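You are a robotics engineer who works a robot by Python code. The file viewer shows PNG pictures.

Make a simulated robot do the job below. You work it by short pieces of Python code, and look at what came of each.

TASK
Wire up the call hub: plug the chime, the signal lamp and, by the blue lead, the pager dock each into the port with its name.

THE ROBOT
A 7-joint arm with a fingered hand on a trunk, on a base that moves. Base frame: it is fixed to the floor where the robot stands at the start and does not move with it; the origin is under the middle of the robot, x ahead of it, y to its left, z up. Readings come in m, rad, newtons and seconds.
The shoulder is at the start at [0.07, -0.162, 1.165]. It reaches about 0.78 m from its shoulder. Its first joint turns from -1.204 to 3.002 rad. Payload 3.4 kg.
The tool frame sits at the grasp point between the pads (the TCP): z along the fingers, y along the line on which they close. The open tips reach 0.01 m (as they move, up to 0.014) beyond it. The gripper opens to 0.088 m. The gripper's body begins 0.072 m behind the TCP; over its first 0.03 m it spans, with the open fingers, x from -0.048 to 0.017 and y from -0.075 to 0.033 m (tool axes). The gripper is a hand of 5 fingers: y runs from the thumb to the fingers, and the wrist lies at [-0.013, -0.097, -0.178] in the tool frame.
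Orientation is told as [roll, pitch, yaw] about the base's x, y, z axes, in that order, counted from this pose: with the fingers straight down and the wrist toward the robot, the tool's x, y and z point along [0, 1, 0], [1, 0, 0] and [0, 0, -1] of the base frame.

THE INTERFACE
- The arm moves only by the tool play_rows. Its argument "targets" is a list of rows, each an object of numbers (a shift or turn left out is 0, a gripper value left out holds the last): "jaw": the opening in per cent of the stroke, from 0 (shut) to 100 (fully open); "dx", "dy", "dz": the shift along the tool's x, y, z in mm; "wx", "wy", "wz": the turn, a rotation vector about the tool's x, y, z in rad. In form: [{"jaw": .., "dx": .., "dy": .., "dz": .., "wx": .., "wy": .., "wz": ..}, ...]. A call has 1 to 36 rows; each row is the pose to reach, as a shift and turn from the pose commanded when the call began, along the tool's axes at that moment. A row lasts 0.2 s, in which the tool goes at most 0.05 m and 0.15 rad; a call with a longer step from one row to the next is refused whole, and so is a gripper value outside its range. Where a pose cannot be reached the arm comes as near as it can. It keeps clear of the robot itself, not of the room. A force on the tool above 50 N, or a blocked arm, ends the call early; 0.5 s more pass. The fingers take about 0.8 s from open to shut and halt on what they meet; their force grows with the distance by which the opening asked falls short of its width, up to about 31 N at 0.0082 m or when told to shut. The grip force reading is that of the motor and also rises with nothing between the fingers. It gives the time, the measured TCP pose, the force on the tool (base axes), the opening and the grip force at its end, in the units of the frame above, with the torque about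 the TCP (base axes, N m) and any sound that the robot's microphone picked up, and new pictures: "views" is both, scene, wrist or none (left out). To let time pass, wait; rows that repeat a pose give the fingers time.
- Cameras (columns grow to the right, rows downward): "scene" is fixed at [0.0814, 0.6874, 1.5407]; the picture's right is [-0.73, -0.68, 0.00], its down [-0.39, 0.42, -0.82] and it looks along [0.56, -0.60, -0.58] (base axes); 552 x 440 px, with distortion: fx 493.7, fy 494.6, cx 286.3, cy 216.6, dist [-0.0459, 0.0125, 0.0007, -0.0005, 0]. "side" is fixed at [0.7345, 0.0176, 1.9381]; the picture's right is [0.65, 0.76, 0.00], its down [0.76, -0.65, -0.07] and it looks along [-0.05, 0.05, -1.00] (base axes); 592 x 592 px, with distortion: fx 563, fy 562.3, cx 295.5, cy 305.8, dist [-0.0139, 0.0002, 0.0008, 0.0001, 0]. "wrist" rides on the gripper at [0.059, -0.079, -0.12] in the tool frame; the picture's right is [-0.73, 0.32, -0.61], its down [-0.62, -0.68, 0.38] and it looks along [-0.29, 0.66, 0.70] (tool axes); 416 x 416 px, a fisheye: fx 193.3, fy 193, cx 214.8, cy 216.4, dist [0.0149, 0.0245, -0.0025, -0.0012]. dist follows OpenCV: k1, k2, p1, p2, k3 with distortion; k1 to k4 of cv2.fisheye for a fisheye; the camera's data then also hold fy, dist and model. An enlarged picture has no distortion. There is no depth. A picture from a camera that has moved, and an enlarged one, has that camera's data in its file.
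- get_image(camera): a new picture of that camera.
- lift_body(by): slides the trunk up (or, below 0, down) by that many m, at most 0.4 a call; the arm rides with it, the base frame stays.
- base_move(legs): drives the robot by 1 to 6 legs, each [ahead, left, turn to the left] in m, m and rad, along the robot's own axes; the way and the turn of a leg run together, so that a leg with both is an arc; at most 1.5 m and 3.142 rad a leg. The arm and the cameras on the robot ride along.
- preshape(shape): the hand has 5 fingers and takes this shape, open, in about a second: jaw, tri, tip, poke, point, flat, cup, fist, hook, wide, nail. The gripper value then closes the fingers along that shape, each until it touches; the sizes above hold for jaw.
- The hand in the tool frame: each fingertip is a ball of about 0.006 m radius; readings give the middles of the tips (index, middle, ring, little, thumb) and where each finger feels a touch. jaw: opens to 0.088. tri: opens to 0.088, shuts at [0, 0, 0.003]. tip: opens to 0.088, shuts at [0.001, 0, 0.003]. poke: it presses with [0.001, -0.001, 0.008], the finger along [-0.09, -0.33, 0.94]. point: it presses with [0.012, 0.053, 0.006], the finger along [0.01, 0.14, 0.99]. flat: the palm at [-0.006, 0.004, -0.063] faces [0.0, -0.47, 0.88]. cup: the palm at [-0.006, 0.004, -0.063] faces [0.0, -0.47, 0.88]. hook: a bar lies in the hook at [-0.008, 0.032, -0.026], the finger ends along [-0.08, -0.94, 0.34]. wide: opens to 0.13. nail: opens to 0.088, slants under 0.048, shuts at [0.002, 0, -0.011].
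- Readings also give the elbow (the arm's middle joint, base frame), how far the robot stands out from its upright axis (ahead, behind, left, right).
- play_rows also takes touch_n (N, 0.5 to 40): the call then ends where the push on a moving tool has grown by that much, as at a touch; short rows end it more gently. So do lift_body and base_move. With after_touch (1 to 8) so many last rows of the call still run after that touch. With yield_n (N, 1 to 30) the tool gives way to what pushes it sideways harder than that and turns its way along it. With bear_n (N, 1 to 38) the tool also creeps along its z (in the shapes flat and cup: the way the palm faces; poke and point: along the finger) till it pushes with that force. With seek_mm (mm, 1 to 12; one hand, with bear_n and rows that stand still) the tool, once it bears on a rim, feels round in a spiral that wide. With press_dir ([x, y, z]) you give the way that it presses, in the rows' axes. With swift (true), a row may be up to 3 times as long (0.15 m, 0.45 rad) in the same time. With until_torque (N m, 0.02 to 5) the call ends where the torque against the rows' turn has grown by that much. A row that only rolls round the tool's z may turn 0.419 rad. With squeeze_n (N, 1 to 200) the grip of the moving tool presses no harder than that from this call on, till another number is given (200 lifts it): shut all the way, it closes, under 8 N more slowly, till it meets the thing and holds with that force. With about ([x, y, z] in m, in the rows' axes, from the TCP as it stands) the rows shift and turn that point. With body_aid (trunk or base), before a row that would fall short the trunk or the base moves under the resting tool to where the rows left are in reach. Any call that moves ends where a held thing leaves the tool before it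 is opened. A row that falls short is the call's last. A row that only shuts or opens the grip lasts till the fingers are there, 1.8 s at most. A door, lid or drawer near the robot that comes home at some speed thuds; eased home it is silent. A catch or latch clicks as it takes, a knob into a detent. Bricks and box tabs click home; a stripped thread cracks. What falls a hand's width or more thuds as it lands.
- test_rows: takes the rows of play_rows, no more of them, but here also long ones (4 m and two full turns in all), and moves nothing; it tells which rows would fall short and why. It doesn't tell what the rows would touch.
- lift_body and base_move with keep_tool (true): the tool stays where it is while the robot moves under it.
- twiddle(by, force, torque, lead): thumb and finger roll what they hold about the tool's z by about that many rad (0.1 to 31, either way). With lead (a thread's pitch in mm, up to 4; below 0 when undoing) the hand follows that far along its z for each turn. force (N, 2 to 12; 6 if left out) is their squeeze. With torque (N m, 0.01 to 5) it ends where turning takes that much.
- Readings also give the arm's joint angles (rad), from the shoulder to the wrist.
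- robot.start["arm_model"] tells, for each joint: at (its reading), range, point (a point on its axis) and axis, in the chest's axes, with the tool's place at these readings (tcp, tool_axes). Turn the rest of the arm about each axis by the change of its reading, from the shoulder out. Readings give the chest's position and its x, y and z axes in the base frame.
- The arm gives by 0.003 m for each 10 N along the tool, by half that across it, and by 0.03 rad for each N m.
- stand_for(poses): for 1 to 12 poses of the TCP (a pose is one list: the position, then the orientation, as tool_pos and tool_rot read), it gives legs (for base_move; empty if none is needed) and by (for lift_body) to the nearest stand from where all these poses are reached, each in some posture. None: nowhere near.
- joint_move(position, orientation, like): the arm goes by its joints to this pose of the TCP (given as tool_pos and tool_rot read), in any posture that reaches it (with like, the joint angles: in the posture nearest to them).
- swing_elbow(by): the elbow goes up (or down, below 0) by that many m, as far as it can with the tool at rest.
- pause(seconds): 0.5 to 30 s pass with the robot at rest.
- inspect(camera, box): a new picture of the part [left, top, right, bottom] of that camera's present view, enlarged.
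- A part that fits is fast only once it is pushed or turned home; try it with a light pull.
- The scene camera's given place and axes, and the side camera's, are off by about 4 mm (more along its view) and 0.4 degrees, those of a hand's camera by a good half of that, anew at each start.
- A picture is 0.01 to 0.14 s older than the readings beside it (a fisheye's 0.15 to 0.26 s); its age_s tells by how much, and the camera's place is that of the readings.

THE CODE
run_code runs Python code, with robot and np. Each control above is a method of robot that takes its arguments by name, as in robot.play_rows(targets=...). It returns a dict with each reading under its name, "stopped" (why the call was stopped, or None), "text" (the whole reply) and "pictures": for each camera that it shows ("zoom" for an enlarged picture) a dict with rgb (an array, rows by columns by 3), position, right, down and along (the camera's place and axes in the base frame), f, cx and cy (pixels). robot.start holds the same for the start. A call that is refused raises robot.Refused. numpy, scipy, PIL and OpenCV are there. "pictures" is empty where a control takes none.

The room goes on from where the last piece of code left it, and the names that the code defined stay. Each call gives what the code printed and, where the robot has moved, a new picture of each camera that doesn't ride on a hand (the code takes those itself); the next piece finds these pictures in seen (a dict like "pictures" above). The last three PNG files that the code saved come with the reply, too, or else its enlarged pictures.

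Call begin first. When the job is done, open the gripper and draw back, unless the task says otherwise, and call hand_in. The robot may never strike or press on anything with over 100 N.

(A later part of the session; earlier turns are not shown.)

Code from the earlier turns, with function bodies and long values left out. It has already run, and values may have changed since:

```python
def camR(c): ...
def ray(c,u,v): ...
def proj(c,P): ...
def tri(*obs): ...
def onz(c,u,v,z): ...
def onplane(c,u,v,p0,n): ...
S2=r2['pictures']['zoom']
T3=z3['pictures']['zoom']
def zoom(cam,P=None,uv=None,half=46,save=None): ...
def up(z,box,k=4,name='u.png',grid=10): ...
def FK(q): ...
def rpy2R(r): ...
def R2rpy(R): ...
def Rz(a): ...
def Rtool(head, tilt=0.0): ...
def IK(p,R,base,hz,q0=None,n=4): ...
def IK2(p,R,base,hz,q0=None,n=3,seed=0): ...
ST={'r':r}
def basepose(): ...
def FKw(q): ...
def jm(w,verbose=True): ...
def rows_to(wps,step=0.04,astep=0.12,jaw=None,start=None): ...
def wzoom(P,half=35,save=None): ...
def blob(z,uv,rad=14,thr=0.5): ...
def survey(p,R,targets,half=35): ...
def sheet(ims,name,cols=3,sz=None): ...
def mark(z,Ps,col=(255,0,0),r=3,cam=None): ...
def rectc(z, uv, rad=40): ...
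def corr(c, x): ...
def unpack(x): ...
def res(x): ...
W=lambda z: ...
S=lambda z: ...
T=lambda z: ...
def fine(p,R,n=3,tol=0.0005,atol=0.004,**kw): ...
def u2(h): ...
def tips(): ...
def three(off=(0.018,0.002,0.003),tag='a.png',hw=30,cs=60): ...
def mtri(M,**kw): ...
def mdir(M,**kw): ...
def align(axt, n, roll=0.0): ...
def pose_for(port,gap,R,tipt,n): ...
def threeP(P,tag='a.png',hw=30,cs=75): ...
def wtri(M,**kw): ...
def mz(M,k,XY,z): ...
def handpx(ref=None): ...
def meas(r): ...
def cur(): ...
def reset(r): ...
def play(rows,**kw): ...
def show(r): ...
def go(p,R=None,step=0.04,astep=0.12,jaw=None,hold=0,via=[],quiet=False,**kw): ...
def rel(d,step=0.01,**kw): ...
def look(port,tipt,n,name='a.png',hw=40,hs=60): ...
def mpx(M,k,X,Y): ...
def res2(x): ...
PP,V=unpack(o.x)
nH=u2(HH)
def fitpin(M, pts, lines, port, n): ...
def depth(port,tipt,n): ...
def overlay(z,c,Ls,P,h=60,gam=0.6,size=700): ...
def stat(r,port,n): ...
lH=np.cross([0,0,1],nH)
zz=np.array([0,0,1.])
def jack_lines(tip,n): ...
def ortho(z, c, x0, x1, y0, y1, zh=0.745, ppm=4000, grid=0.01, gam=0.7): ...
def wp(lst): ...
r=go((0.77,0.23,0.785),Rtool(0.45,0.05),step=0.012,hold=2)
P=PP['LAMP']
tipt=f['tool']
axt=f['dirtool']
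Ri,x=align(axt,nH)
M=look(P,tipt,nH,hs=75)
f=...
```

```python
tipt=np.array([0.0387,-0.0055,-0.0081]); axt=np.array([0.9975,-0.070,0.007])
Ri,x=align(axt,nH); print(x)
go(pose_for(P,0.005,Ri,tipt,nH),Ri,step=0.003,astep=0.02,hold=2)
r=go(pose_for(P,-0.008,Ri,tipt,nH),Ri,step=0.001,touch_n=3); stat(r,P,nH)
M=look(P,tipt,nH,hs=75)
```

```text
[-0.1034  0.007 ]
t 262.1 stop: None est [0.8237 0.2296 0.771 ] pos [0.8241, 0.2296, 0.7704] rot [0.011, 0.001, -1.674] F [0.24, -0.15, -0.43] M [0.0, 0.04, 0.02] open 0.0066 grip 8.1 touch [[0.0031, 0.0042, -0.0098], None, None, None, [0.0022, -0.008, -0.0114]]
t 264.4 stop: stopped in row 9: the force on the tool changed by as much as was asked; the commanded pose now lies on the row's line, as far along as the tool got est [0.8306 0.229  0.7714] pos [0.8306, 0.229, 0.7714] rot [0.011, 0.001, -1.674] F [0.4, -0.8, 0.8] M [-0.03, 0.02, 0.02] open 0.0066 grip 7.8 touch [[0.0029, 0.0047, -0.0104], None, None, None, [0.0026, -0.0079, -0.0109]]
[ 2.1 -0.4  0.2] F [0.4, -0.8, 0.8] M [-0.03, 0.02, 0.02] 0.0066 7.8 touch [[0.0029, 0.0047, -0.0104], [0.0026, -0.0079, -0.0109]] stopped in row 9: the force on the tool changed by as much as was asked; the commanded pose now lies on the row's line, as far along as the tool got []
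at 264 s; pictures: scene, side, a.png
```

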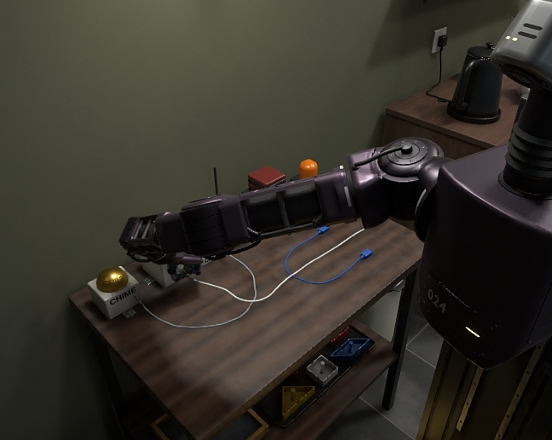

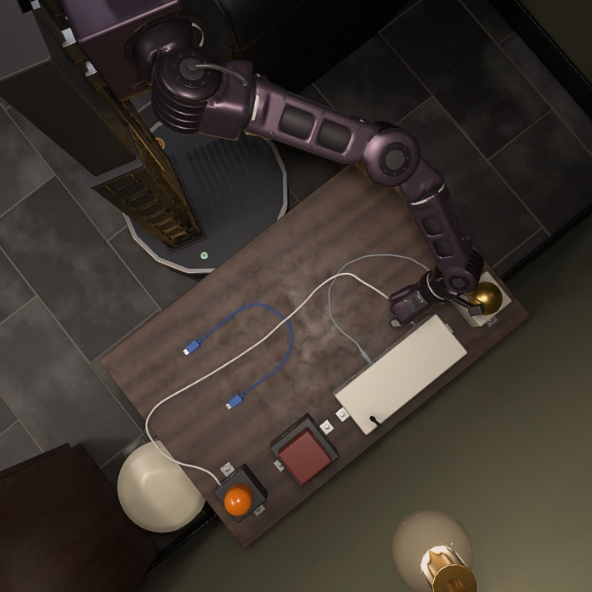

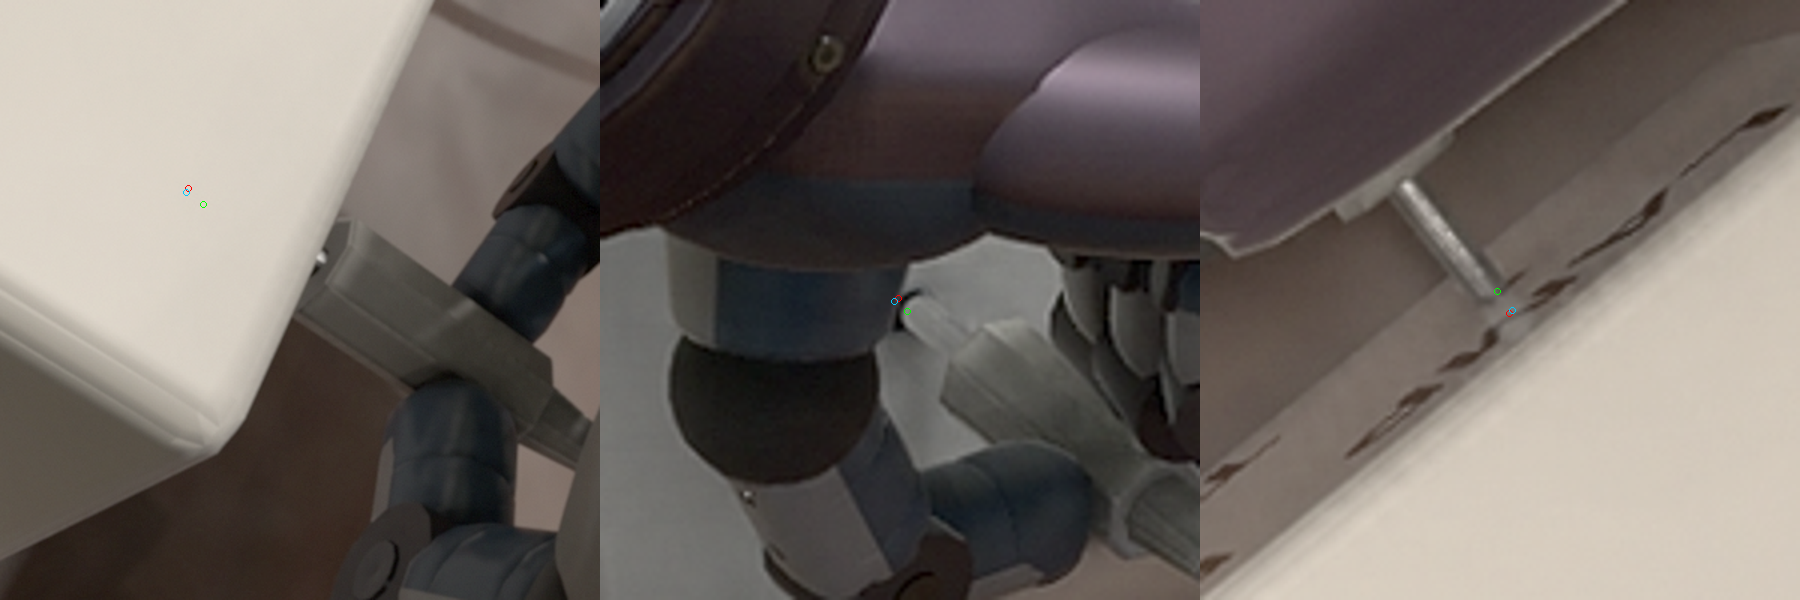

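```python
r=rel(lH*0.0007,step=0.001,hold=2,quiet=True); stat(r,P,nH)
for k in range(2):
    r=rel(nH*0.0015,step=0.001,hold=2,quiet=True); stat(r,P,nH)
r=play([{'jaw':0}]*2,squeeze_n=13); stat(r,P,nH)
for k in range(3):
    if r['stopped'] or abs(r['mean force'][0])>8: break
    r=rel(nH*0.0015,step=0.001,hold=2,quiet=True); stat(r,P,nH)
M=look(P,tipt,nH,hs=75)
sheet([overlay(M['s'],S(M['s']),jack_lines(P+nH*0.006,nH),P-nH*0.022,h=70),overlay(M['t'],T(M['t']),jack_lines(P+nH*0.006,nH),P-nH*0.01,h=60)],'b.png',cols=2)
```

```text
[1.4 0.1 1. ] F [0.24, 0.25, -0.09] M [-0.01, 0.02, 0.01] 0.0066 8.0 touch [[0.0033, 0.0033, -0.0098], [0.0028, -0.008, -0.0107]] None []
[ 2.8 -0.2 -0. ] F [-0.28, 0.51, -0.16] M [-0.02, 0.0, 0.01] 0.0066 7.5 touch [[0.0019, 0.0041, -0.0099], [0.003, -0.008, -0.0111]] None []
[ 4.1 -0.3 -0.2] F [-1.07, 0.63, 0.02] M [-0.05, 0.0, 0.03] 0.0066 7.8 touch [[0.0022, 0.0038, -0.0099], [0.0028, -0.0072, -0.0112]] None []
[ 4.1 -0.3 -0.2] F [-1.43, 0.17, -0.11] M [0.0, -0.03, 0.02] 0.0057 12.2 touch [[0.0019, 0.0042, -0.0086], [0.0021, -0.0073, -0.0105]] None []
[5.2 0.1 0. ] F [-3.02, -0.05, 0.19] M [-0.01, -0.03, 0.03] 0.0053 13.0 touch [[0.0018, 0.0041, -0.0082], [0.002, -0.0067, -0.0108]] None []
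[ 6.3  0.2 -0. ] F [-4.33, 0.41, 0.19] M [-0.01, -0.04, 0.05] 0.0053 13.2 touch [[0.0013, 0.0042, -0.0097], [0.002, -0.0066, -0.0113]] None []
[7.8 0.3 0.2] F [-2.93, 0.39, 0.43] M [0.02, 0.01, -0.01] 0.0053 12.9 touch [[0.0026, 0.004, -0.0101], [0.0015, -0.0064, -0.0112]] None []
at 270 s; pictures: scene, side, a.png, b.png
```

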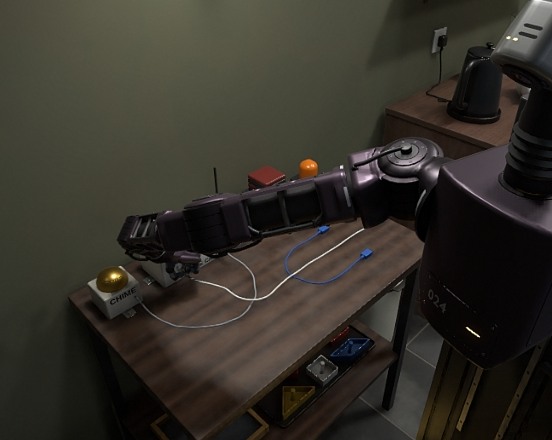

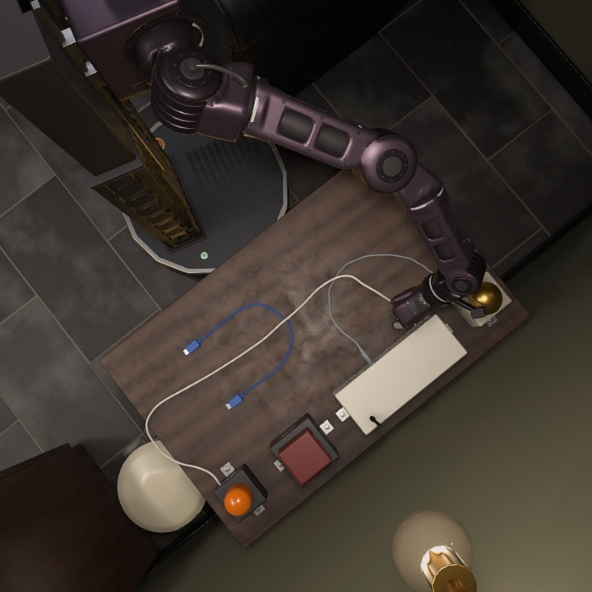

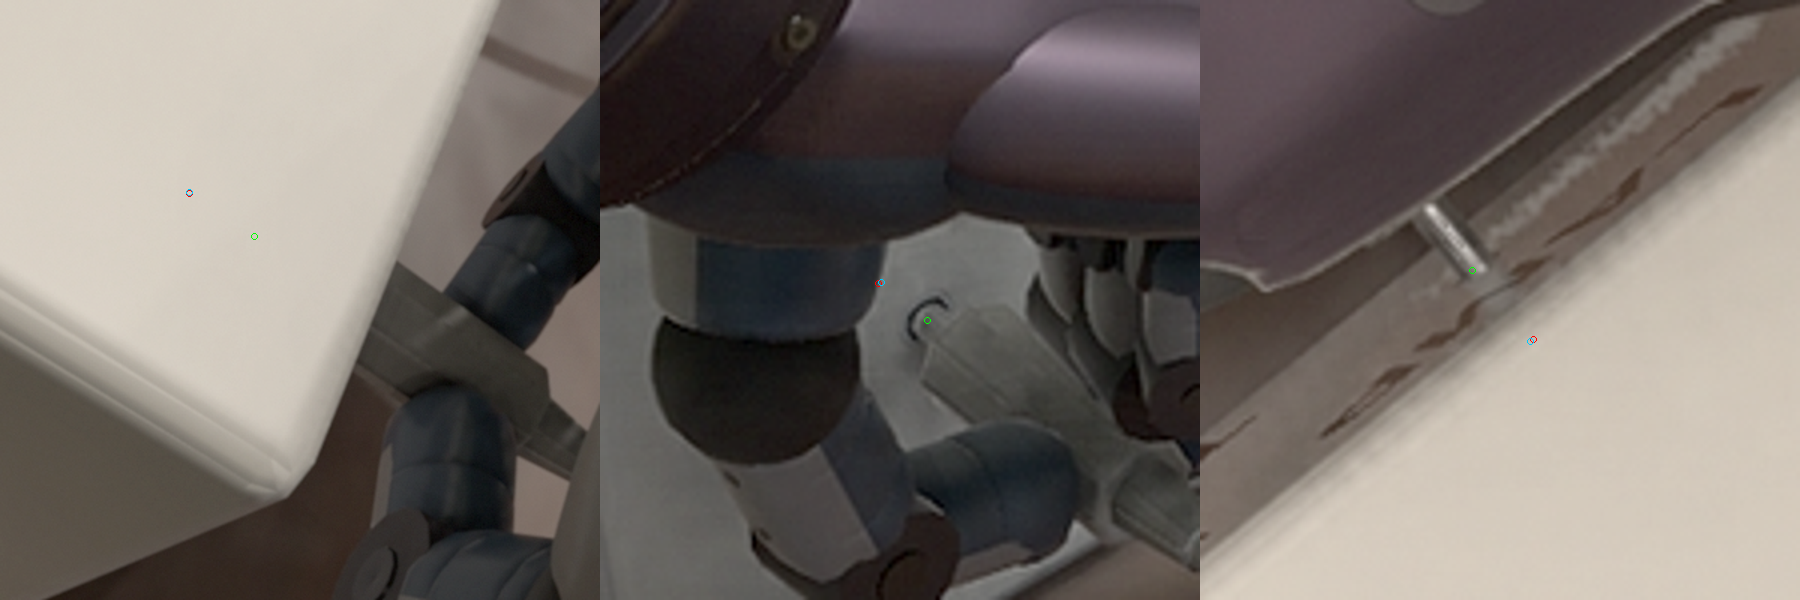

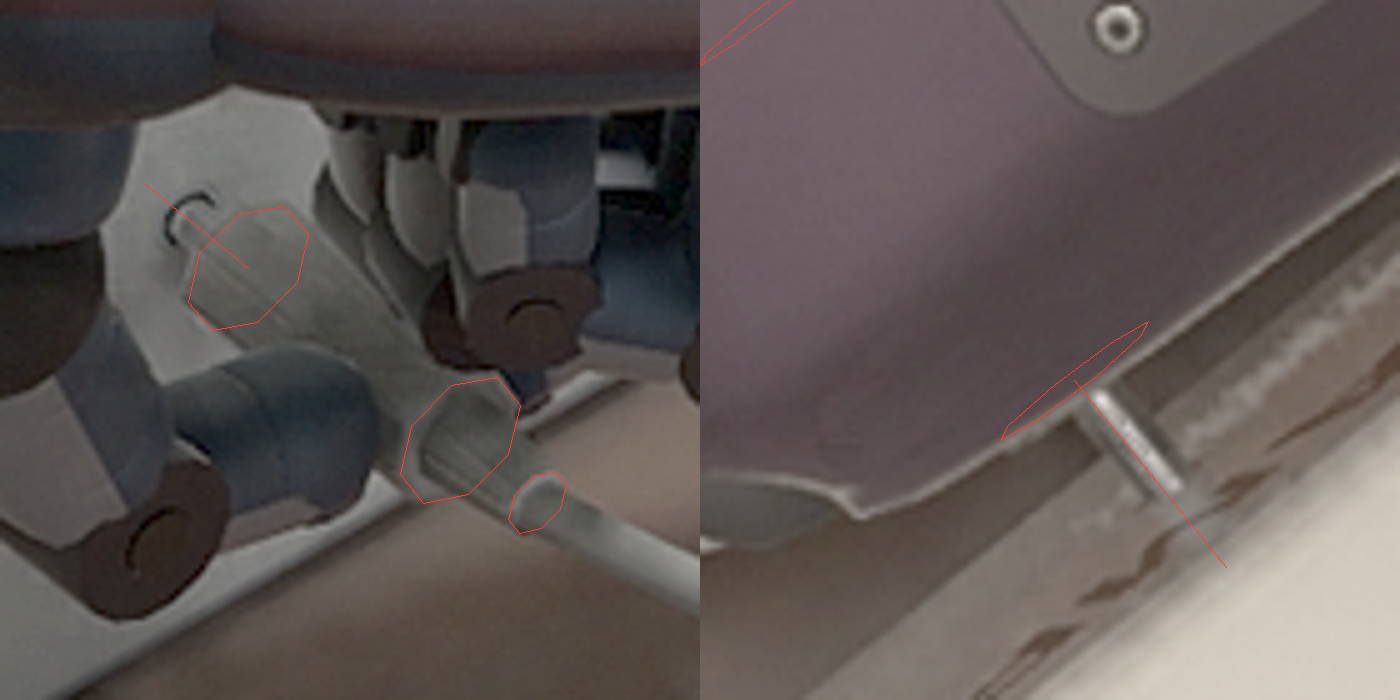

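```python
def push_home(P,n,N=10,fmax=16,st=0.0015):
    snapped=False
    for k in range(N):
        r=rel(n*st,step=0.001,hold=2,quiet=True); stat(r,P,n)
        F=-np.dot(r.get('mean force',r['contact_force']),n)
        if 'snap' in r['text'] or 'click' in r['text']: snapped=True; continue
        if r['stopped'] or F>fmax or (snapped and F>11): break
    return snapped
print(push_home(P,nH))
M=look(P,tipt,nH,hs=75)
sheet([overlay(M['s'],S(M['s']),jack_lines(P+nH*0.014,nH),P-nH*0.018,h=70),overlay(M['t'],T(M['t']),jack_lines(P+nH*0.014,nH),P-nH*0.01,h=60)],'b.png',cols=2)
```

```text
[ 9.2  0.4 -0.1] F [-5.18, 0.48, 0.98] M [-0.01, -0.1, 0.0] 0.0053 13.4 touch [[0.0017, 0.0042, -0.0099], [0.0022, -0.0063, -0.0104]] None []
[10.5  0.3 -0. ] F [-6.8, -0.16, 0.4] M [0.02, -0.08, 0.02] 0.0053 13.2 touch [[0.0023, 0.0043, -0.01], [0.0024, -0.0067, -0.0104]] None []
[11.6  0.5 -0.2] F [-8.86, -0.3, 0.48] M [0.0, -0.07, 0.01] 0.0053 13.1 touch [[0.0019, 0.0039, -0.0084], [0.0013, -0.007, -0.0116]] None []
[12.8  0.6  0.1] F [-9.95, 0.49, -0.35] M [0.0, -0.1, 0.03] 0.0053 13.4 touch [[0.0021, 0.0038, -0.0094], [0.0015, -0.0066, -0.0112]] None []
[14.1  0.7  0.1] F [-11.35, -0.03, 0.07] M [-0.04, -0.16, -0.01] 0.0053 12.9 touch [[0.0018, 0.0042, -0.009], [0.0019, -0.007, -0.0113]] None []
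[15.3  0.7  0.4] F [-9.52, -0.18, 1.13] M [0.01, -0.13, -0.01] 0.0053 12.8 touch [[0.0019, 0.0033, -0.0092], [0.0022, -0.0071, -0.011]] None ['heard: snap']
[17.   0.7  0.2] F [-10.7, -0.08, 2.19] M [0.0, -0.12, 0.04] 0.0049 12.4 touch [[0.0017, 0.0037, -0.0091], [0.0017, -0.0067, -0.0097]] None []
[18.2  0.6  0.5] F [-13.06, -0.72, 1.39] M [0.04, -0.11, 0.03] 0.0048 13.2 touch [[0.0016, 0.0038, -0.0082], [0.0017, -0.0074, -0.0102]] None []
True
at 278 s; pictures: scene, side, a.png, b.png
```

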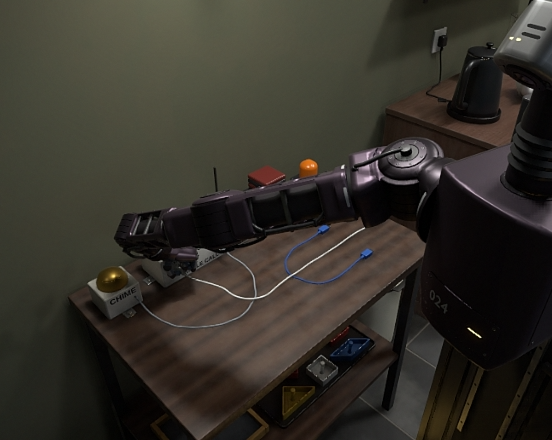

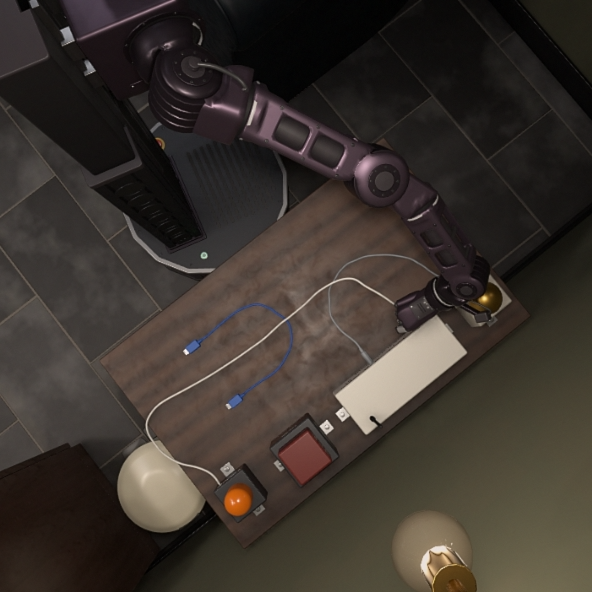

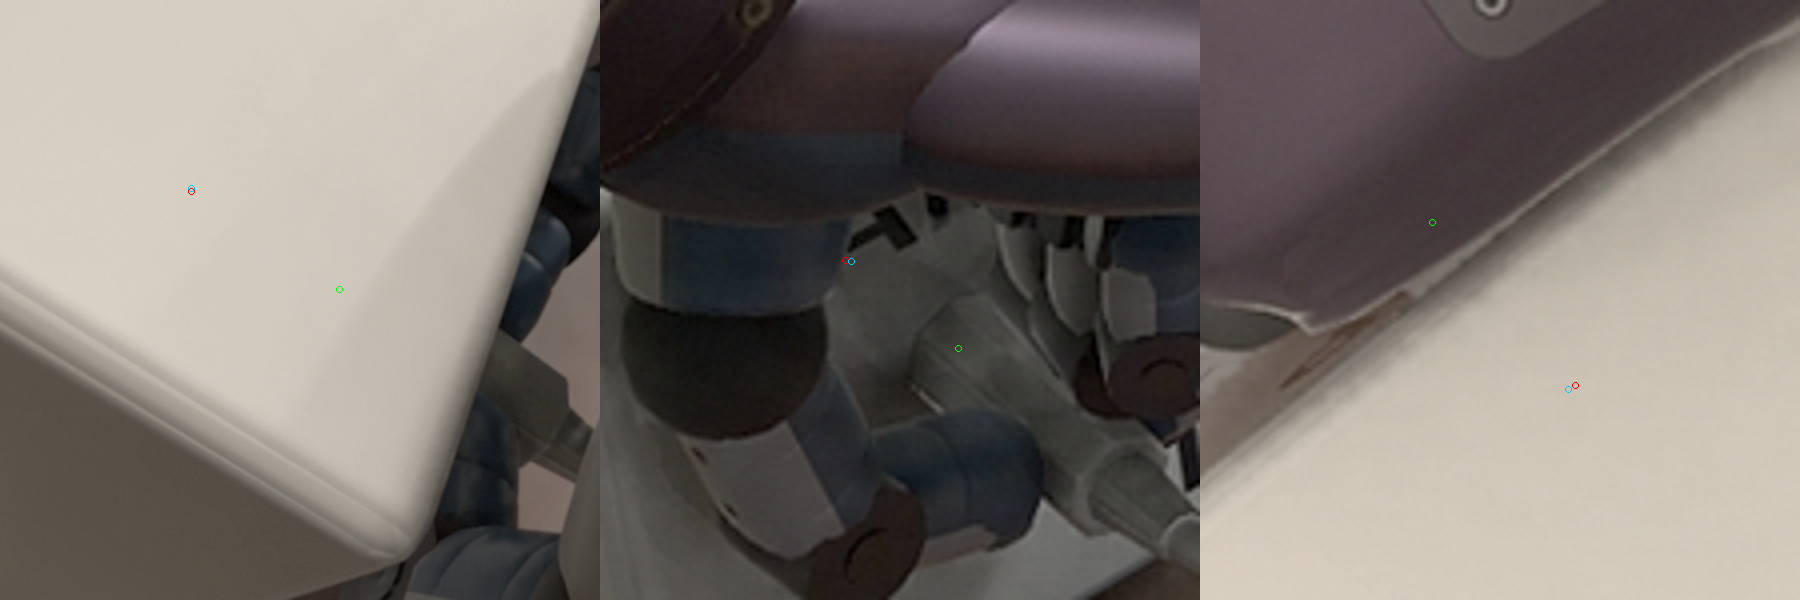

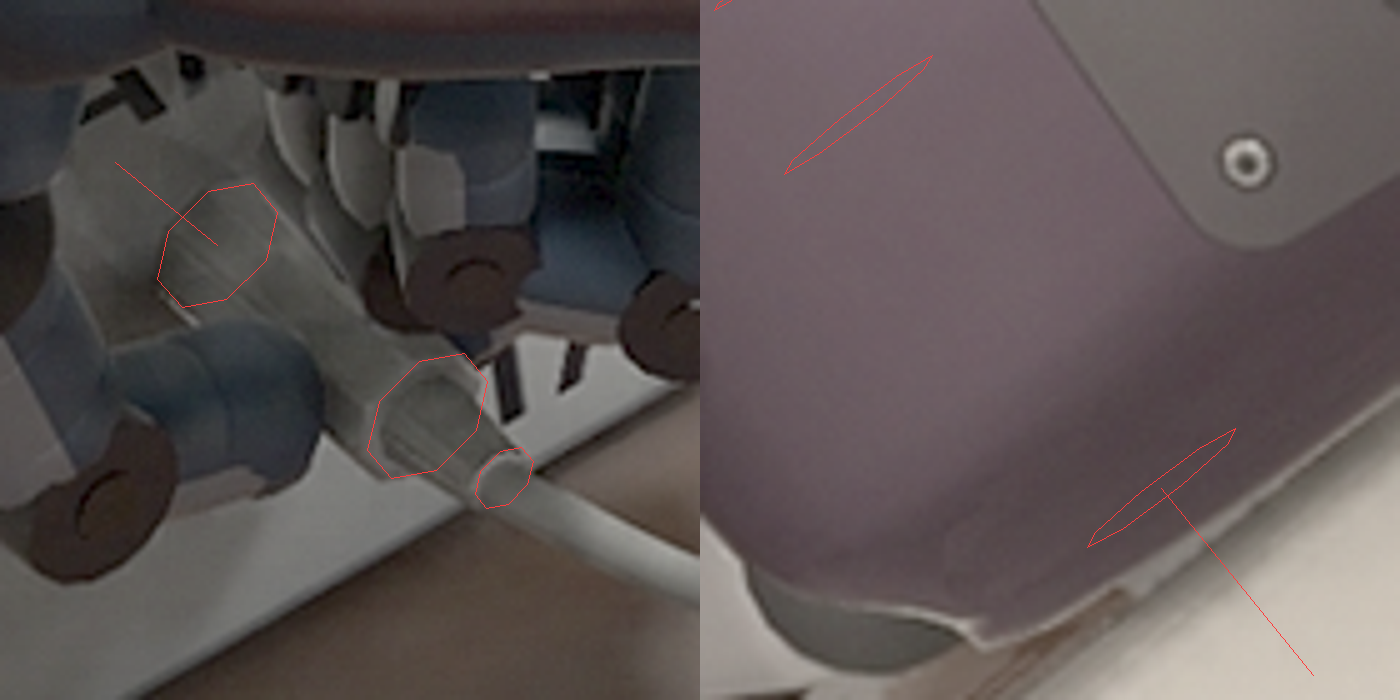

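```python
def release(P,n,jaw=25):
    for k in range(9):
        r=rel(-n*0.0015,step=0.001,hold=2,quiet=True); stat(r,P,n)
        if r['stopped'] or np.dot(r['mean force'],n)>1.5: break
    r=rel(n*0.001,step=0.001,hold=2,quiet=True); stat(r,P,n)
    r=play([{'jaw':jaw}]*3); stat(r,P,n)
    r=rel(-n*0.008+zz*0.004,step=0.004,quiet=True); stat(r,P,n)
    r=rel(-n*0.02+zz*0.05,step=0.012,quiet=True); stat(r,P,n)
release(P,nH)
r=go((0.70,-0.03,0.87),Rtool(0.0,0.0),step=0.03,hold=1); print(r['joint angles'])
zs=zoom('scene',P=P,half=46); zt=zoom('side',P=P,half=49)
sheet([overlay(zs,S(zs),jack_lines(P+nH*0.014,nH),P-nH*0.018,h=70),overlay(zt,T(zt),jack_lines(P+nH*0.014,nH),P-nH*0.018,h=90)],'b.png',cols=2)
zA=wzoom((0.743,-0.16,0.746),half=30); zB=wzoom((0.597,-0.155,0.746),half=30)
sheet([zA['rgb'],zB['rgb']],'a.png',cols=2,sz=700)
```

```text
[16.8  0.6  0.7] F [-9.27, 0.5, 2.79] M [0.0, -0.1, 0.04] 0.0054 12.8 touch [[0.0027, 0.0045, -0.0087], [0.0017, -0.0074, -0.0101]] None []
[15.7  0.3  0.7] F [-5.04, 0.52, 2.58] M [0.0, -0.09, 0.02] 0.0056 12.7 touch [[0.0025, 0.0038, -0.0089], [0.0028, -0.0065, -0.0102]] None []
[14.8  0.1  0.8] F [-4.44, 1.07, 1.11] M [0.01, -0.05, 0.1] 0.0054 13.1 touch [[0.0026, 0.0042, -0.0094], [0.0043, -0.0067, -0.01]] None []
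[13.7  0.2  0.8] F [-0.81, 1.37, 2.11] M [-0.03, -0.02, 0.06] 0.0055 13.5 touch [[0.0021, 0.0035, -0.0093], [0.0034, -0.0082, -0.0102]] None []
[12.7  0.1  0.7] F [2.64, 0.46, 2.27] M [-0.01, -0.01, 0.08] 0.0056 13.1 touch [[0.0016, 0.0037, -0.0097], [0.0039, -0.0083, -0.0092]] None []
[13.8  0.2  0.7] F [0.63, -0.53, 1.13] M [0.01, -0.02, 0.06] 0.0056 12.7 touch [[0.0017, 0.0041, -0.009], [0.0036, -0.0071, -0.0095]] None []
[13.8  0.2  0.7] F [0.38, -0.51, 0.76] M [0.0, 0.01, -0.02] 0.0221 0.1 touch [] None []
[6.1 0.5 4.3] F [-0.2, -0.6, 0.4] M [0.0, 0.01, -0.04] 0.0214 0.1 touch [] None []
[-13.3   0.4  54.4] F [-0.6, 0.1, -0.3] M [-0.01, -0.01, 0.01] 0.0214 0.0 touch [] None []
t 289.7 stop: None est [ 0.6996 -0.031   0.8703] pos [0.6993, -0.0318, 0.8706] rot [-0.003, -0.003, -1.567] F [0.9, -0.2, -0.7] M [-0.04, -0.03, -0.01] open 0.0214 grip 0.0 touch None
[2.059, 0.838, 2.063, 2.035, 0.653, 0.021, -2.133]
at 290 s; pictures: scene, side, b.png, a.png
```

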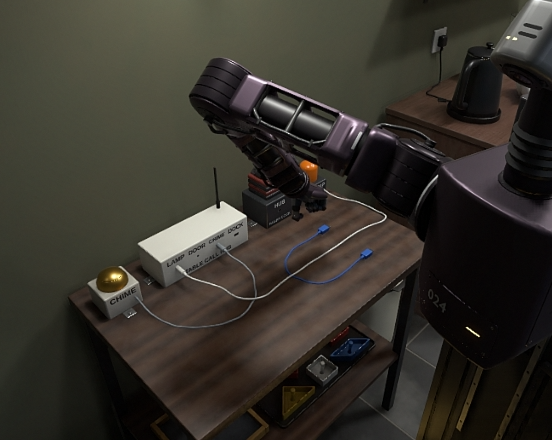

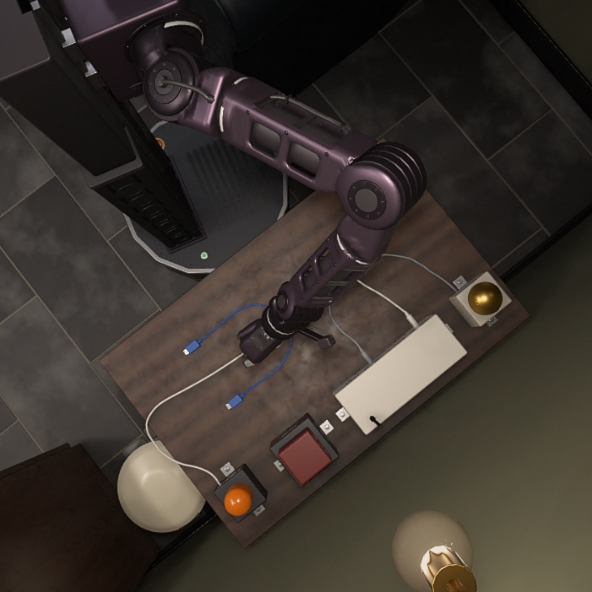

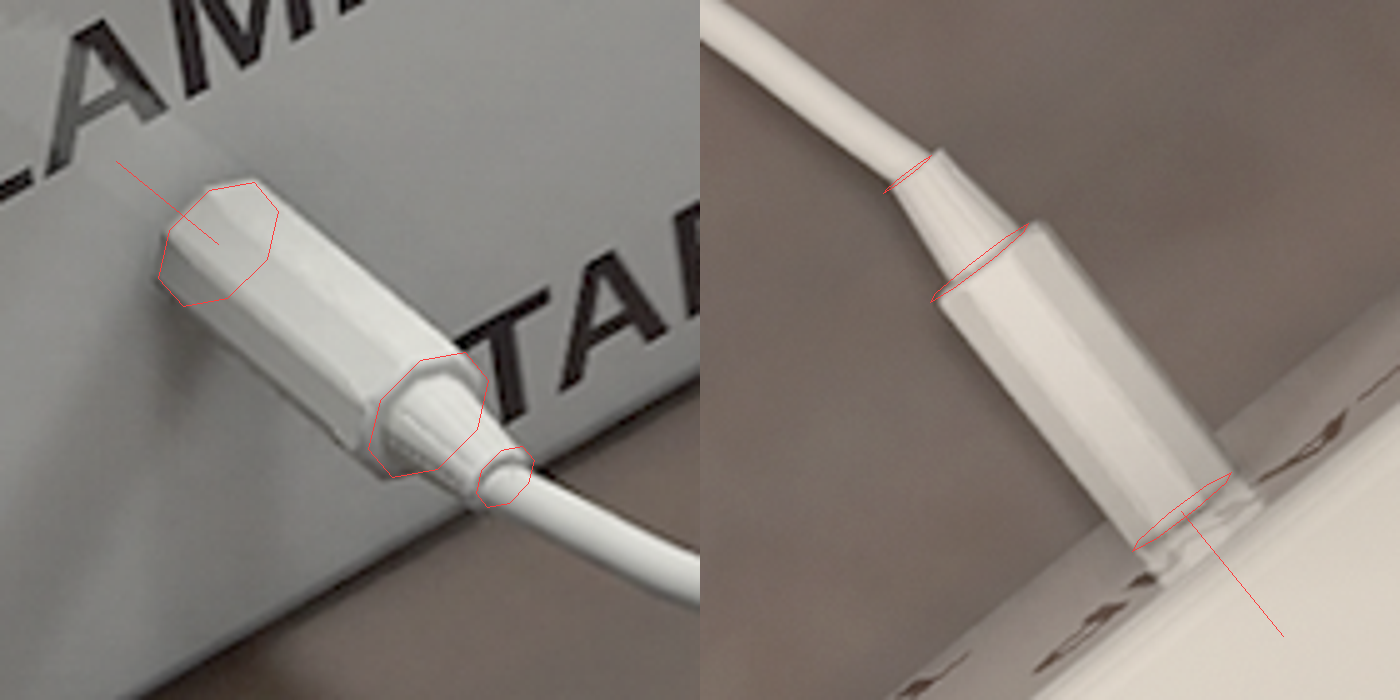

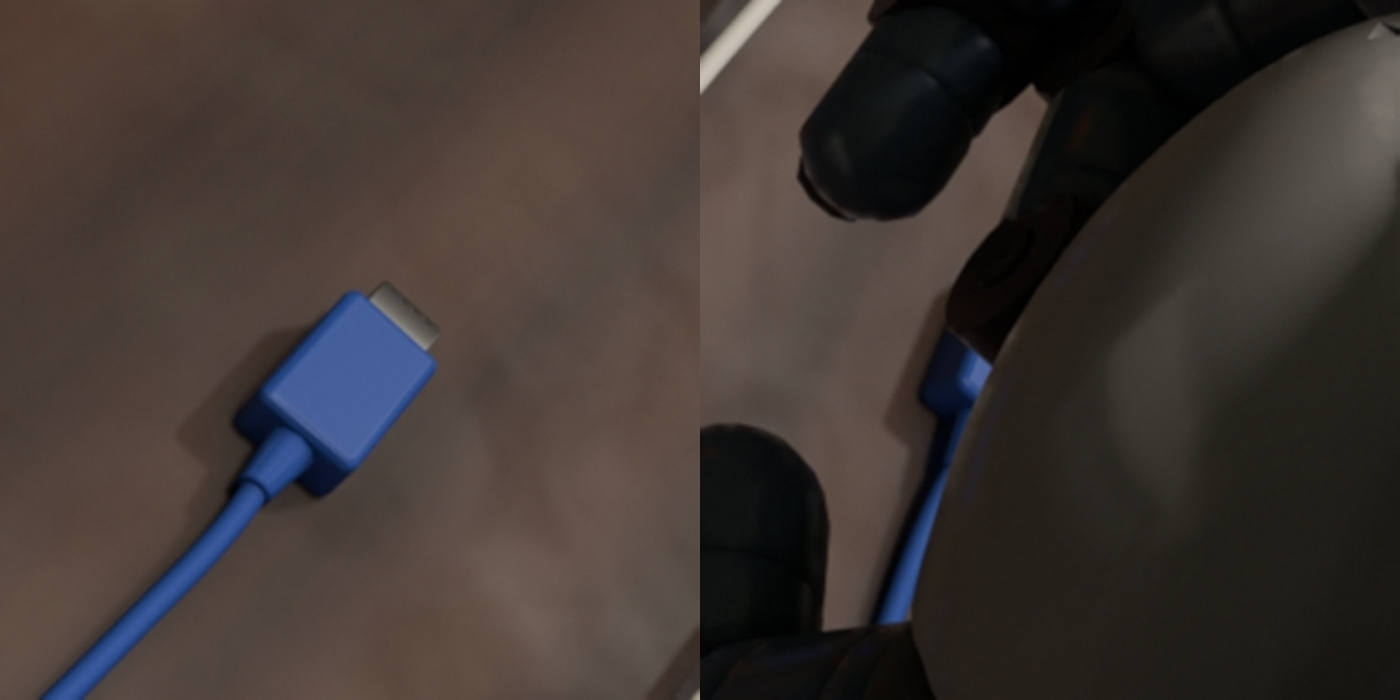

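```python
r=go((0.70,-0.06,0.86),Rtool(0.9,0.0),step=0.03,jaw=33,hold=1,squeeze_n=200); print(r['joint angles'],r['fingertips'])
ztA=zoom('side',P=(0.743,-0.16,0.746),half=49); ztB=zoom('side',P=(0.597,-0.155,0.746),half=49)
sheet([ortho(ztA,T(ztA),0.715,0.77,-0.19,-0.12,zh=0.75,ppm=10000),ortho(ztB,T(ztB),0.57,0.625,-0.185,-0.115,zh=0.75,ppm=10000)],'a.png',cols=2)
# pager stack top corners
for a,b_ in [((176,69),(116,491)),((257,110),(52,406)),((171,152),(131,336)),((89,112),(201,424))]:
    print(tri((S(S2),*a),(T(T3),*b_)))
# dock top corners
for a,b_ in [((285,180),(30,389)),((173,243),(138,304)),((64,184),(223,412))]:
    print('dock',tri((S(S2),*a),(T(T3),*b_)))
zd=zoom('side',P=(0.88,-0.104,0.80),half=49)
ortho(zd,T(zd),0.83,0.96,-0.18,-0.03,zh=0.815,ppm=5000).save('b.png')
zh=wzoom(PP['HUBP'],half=30,save='c.png')
```

```text
t 292.5 stop: None est [ 0.7001 -0.0604  0.8582] pos [0.7001, -0.0607, 0.8569] rot [0.001, 0.006, -0.671] F [0.4, -1.0, -0.8] M [0.02, 0.01, 0.02] open 0.0289 grip 0.0 touch None
[2.531, 1.121, 1.691, 2.175, -0.232, -0.782, -2.339] [[0.0005, 0.0218, -0.0106], [-0.0068, -0.0032, -0.041], [-0.0208, -0.0062, -0.0471], [-0.0298, -0.007, -0.052], [0.0011, -0.0211, -0.0109]]
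(array([ 0.94  , -0.1433,  0.8684]), [0.5, 0.5])
(array([ 0.8693, -0.1403,  0.8687]), [0.4, 0.4])
(array([ 0.8693, -0.0691,  0.8709]), [1.0, 1.0])
(array([ 0.9436, -0.0721,  0.8665]), [0.2, 0.2])
dock (array([ 0.8567, -0.1519,  0.8189]), [0.5, 0.5])
dock (array([ 0.8607, -0.0571,  0.8168]), [1.4, 1.4])
dock (array([ 0.9571, -0.0598,  0.815 ]), [0.2, 0.2])
at 293 s; pictures: scene, side, a.png, b.png, c.png
```

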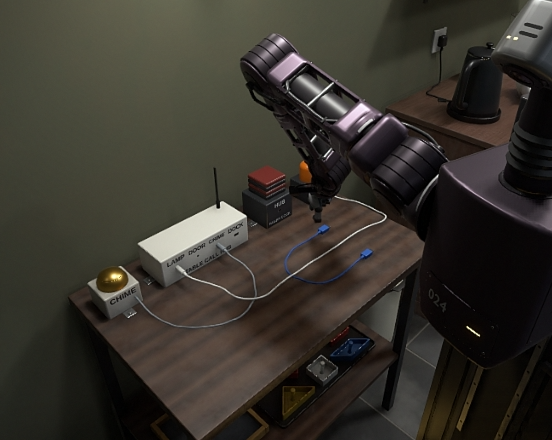

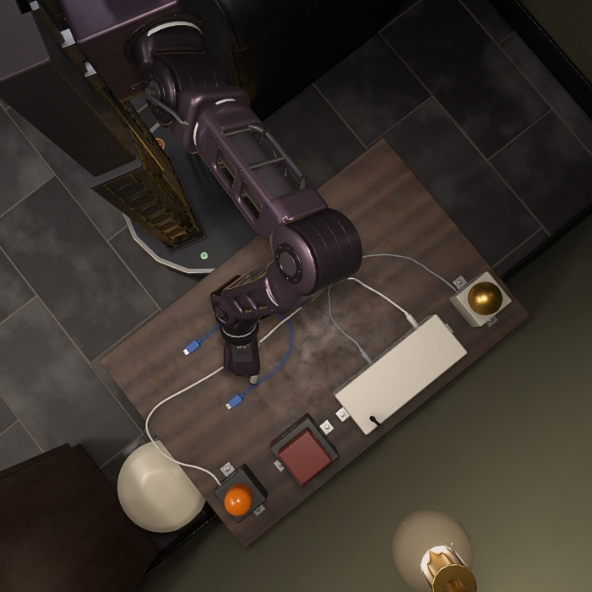

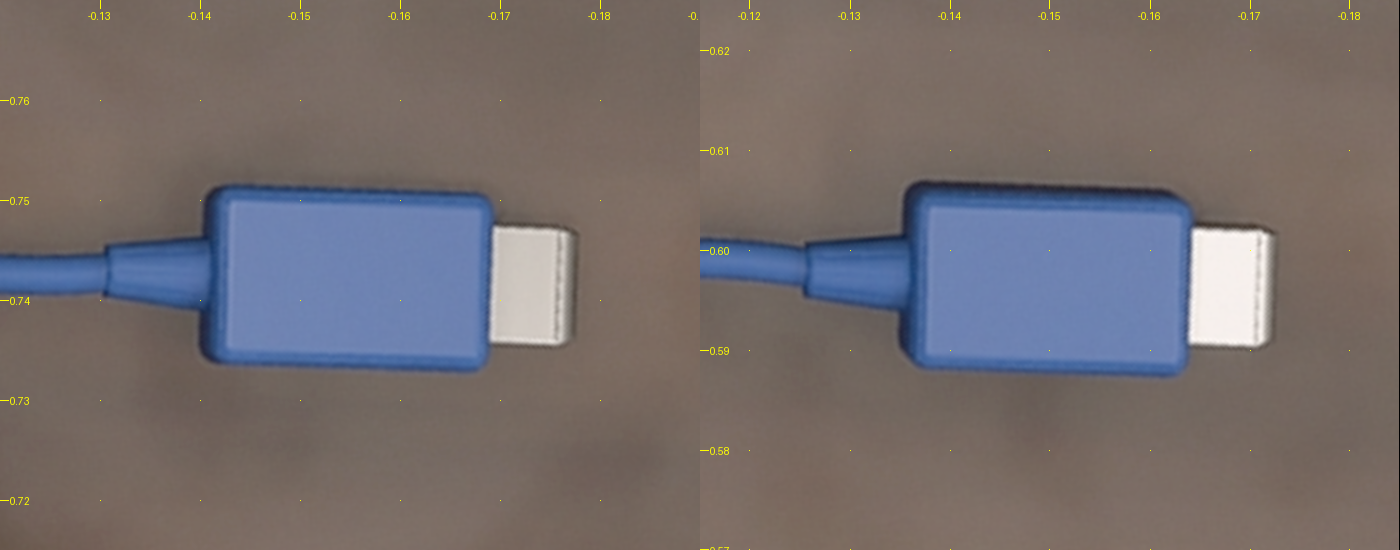

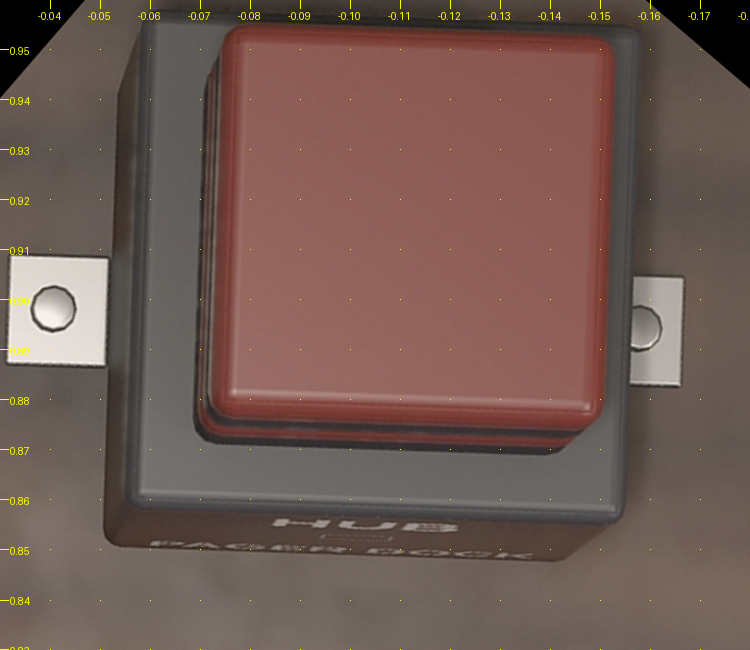

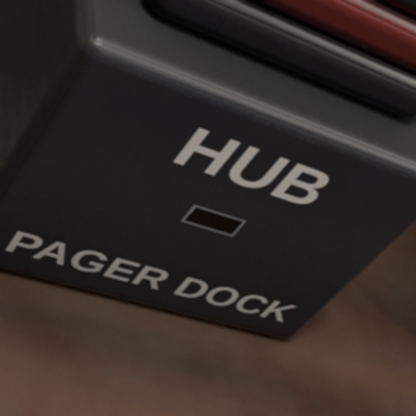

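```python
hA=np.pi/2-0.035
path=wp([((0.742,-0.155,0.79),hA),((0.742,-0.155,0.735),hA),((0.742,-0.155,0.765),hA),((0.775,-0.09,0.765),2.2),((0.775,-0.01,0.765),2.85),((0.775,-0.01,0.735),2.85)])
rows=rows_to(path,step=0.05,astep=0.15); print(len(rows)); print(robot.test_rows(targets=rows)['text'])
hB=hA
path=wp([((0.597,-0.15,0.80),hB),((0.597,-0.15,0.735),hB),((0.597,-0.15,0.775),hB),((0.70,-0.14,0.775),2.2),((0.77,-0.11,0.775),2.9),((0.77,-0.11,0.735),2.9)])
rows=rows_to(path,step=0.05,astep=0.15); print(len(rows)); print(robot.test_rows(targets=rows)['text'])
```

```text
19
every row is in reach
fingertips at the last pose, as now bent (base frame): [[0.781, 0.011, 0.747], [0.782, -0.014, 0.777], [0.794, -0.021, 0.784], [0.803, -0.025, 0.789], [0.769, -0.029, 0.748]]
19
would fall short: row 19 (row 19: joint 6 at its end (1 is at the shoulder); short by 0.01 m and 0.0 rad; the last pose is in reach with the trunk moved by -0.15 m; with body_aid the robot looks for a place from which the rows are in reach)
fingertips at the last pose, as now bent (base frame): [[0.775, -0.089, 0.747], [0.777, -0.114, 0.777], [0.79, -0.12, 0.784], [0.799, -0.123, 0.789], [0.765, -0.13, 0.748]]
at 293 s; pictures: scene, side
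```

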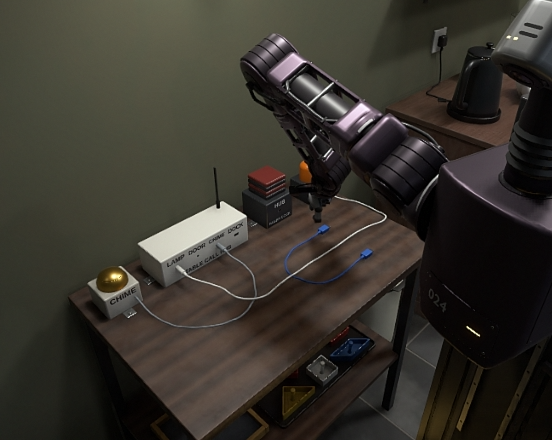

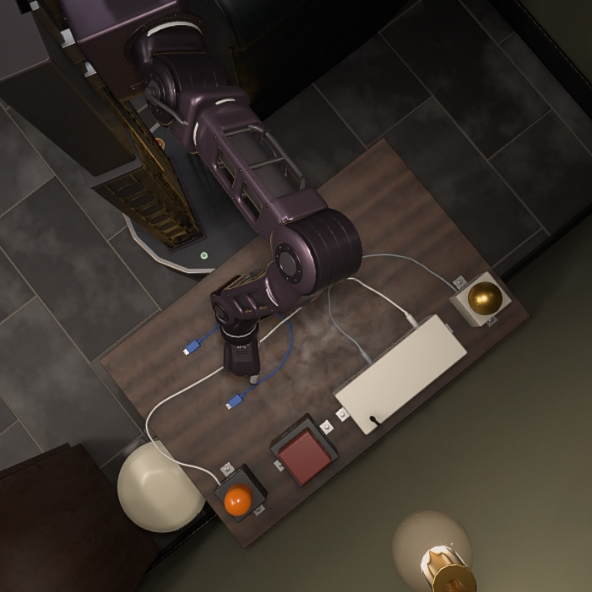

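```python
def hover(g,hd,tilt=0.,jaw=33):
    R=Rtool(hd,tilt); pg=np.array(g,float)-R@np.array([0.0018,-0.001,-0.011])
    go([pg[0],pg[1],0.80],R,step=0.025,jaw=jaw,hold=1,squeeze_n=200,quiet=True); r=go([pg[0],pg[1],0.756],R,step=0.012,hold=2); print(r['joint angles'],r['elbow'])
    return pg,R
def pick(pg,R,lift=0.024):
    go([pg[0],pg[1],0.742],R,step=0.004,hold=1,quiet=True)
    r=go([pg[0],pg[1],0.731],R,step=0.001,touch_n=2.0)
    if not r['stopped'] or r['tool_pos'][2]>0.740: print('unexpected'); return False
    r=play([{}]*4,bear_n=3)
    r=play([{'jaw':0}]*6,bear_n=3,squeeze_n=5); show(r); print(r['fingertips'])
    r=rel([0,0,lift],step=0.008,hold=1); print(r['fingertips'])
    return True
gA=np.array([0.7422,-0.1546,0.746])
pg,Rg=hover(gA,hA)
M=threeP(gA,hw=40,cs=100)
```

```text
t 295.5 stop: None est [ 0.7435 -0.1554  0.7556] pos [0.7438, -0.1544, 0.7553] rot [-0.001, 0.0, -0.033] F [0.38, -0.25, -0.42] M [0.01, 0.01, -0.03] open 0.0289 grip 0.0 touch None
[2.506, 1.667, 1.513, 1.41, -0.845, -0.984, -2.285] [0.6471, 0.0091, 1.1357]
at 296 s; pictures: scene, side, a.png
```

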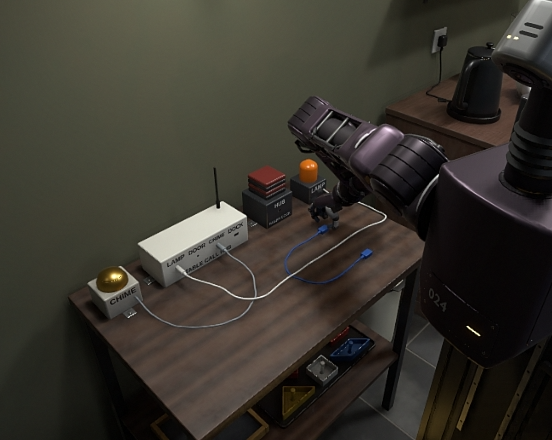

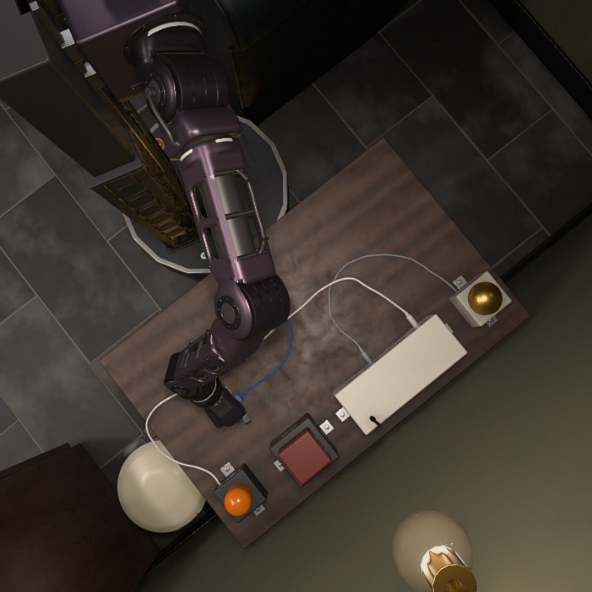

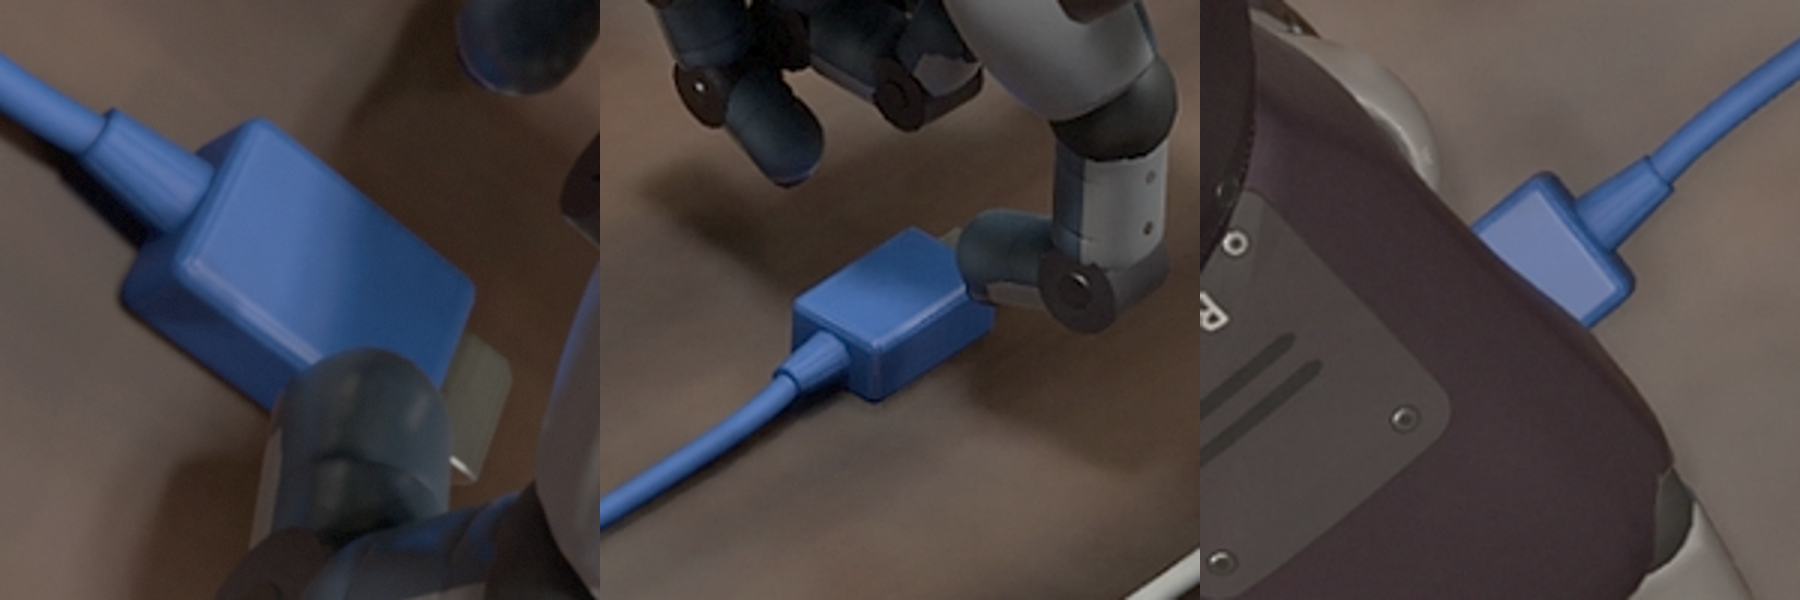

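```python
ok=pick(pg,Rg,lift=0.016)
M=three(off=(0.002,0,-0.011),hw=40,cs=100)
```

```text
t 299.4 stop: stopped in row 11: the force on the tool changed by as much as was asked; the commanded pose now lies on the row's line, as far along as the tool got est [ 0.7443 -0.1573  0.7351] pos [0.7443, -0.1573, 0.7351] rot [0.001, -0.001, -0.039] F [-0.1, 0.1, 1.0] M [-0.02, -0.04, -0.01] open 0.0294 grip 0.0 touch [[0.0036, 0.0179, -0.004], None, None, None, None]
t 302.3 stop: None est [ 0.7442 -0.1554  0.7349] pos [0.7442, -0.1554, 0.7349] rot [0.0, -0.004, -0.036] F [-0.14, 0.15, 2.46] M [0.0, -0.03, 0.0] open 0.0144 grip 5.1 touch [[0.0029, 0.008, -0.0084], None, None, None, [0.0025, -0.0108, -0.0105]]
[[0.0037, 0.0121, -0.0111], [-0.0072, -0.0031, -0.0474], [-0.0199, -0.0057, -0.0521], [-0.0302, -0.0068, -0.0572], [0.0016, -0.0155, -0.0122]]
t 303.3 stop: None est [ 0.7438 -0.156   0.7504] pos [0.7433, -0.1566, 0.7498] rot [0.0, -0.002, -0.036] F [-0.2, -0.2, -0.6] M [-0.03, 0.0, 0.01] open 0.0139 grip 4.3 touch [[0.0013, 0.0087, -0.0101], None, None, None, [0.0024, -0.0101, -0.0116]]
[[0.0031, 0.0121, -0.0098], [-0.0065, -0.0018, -0.0483], [-0.021, -0.0047, -0.0542], [-0.03, -0.0051, -0.0581], [0.0016, -0.0155, -0.0122]]
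at 303 s; pictures: scene, side, a.png
```

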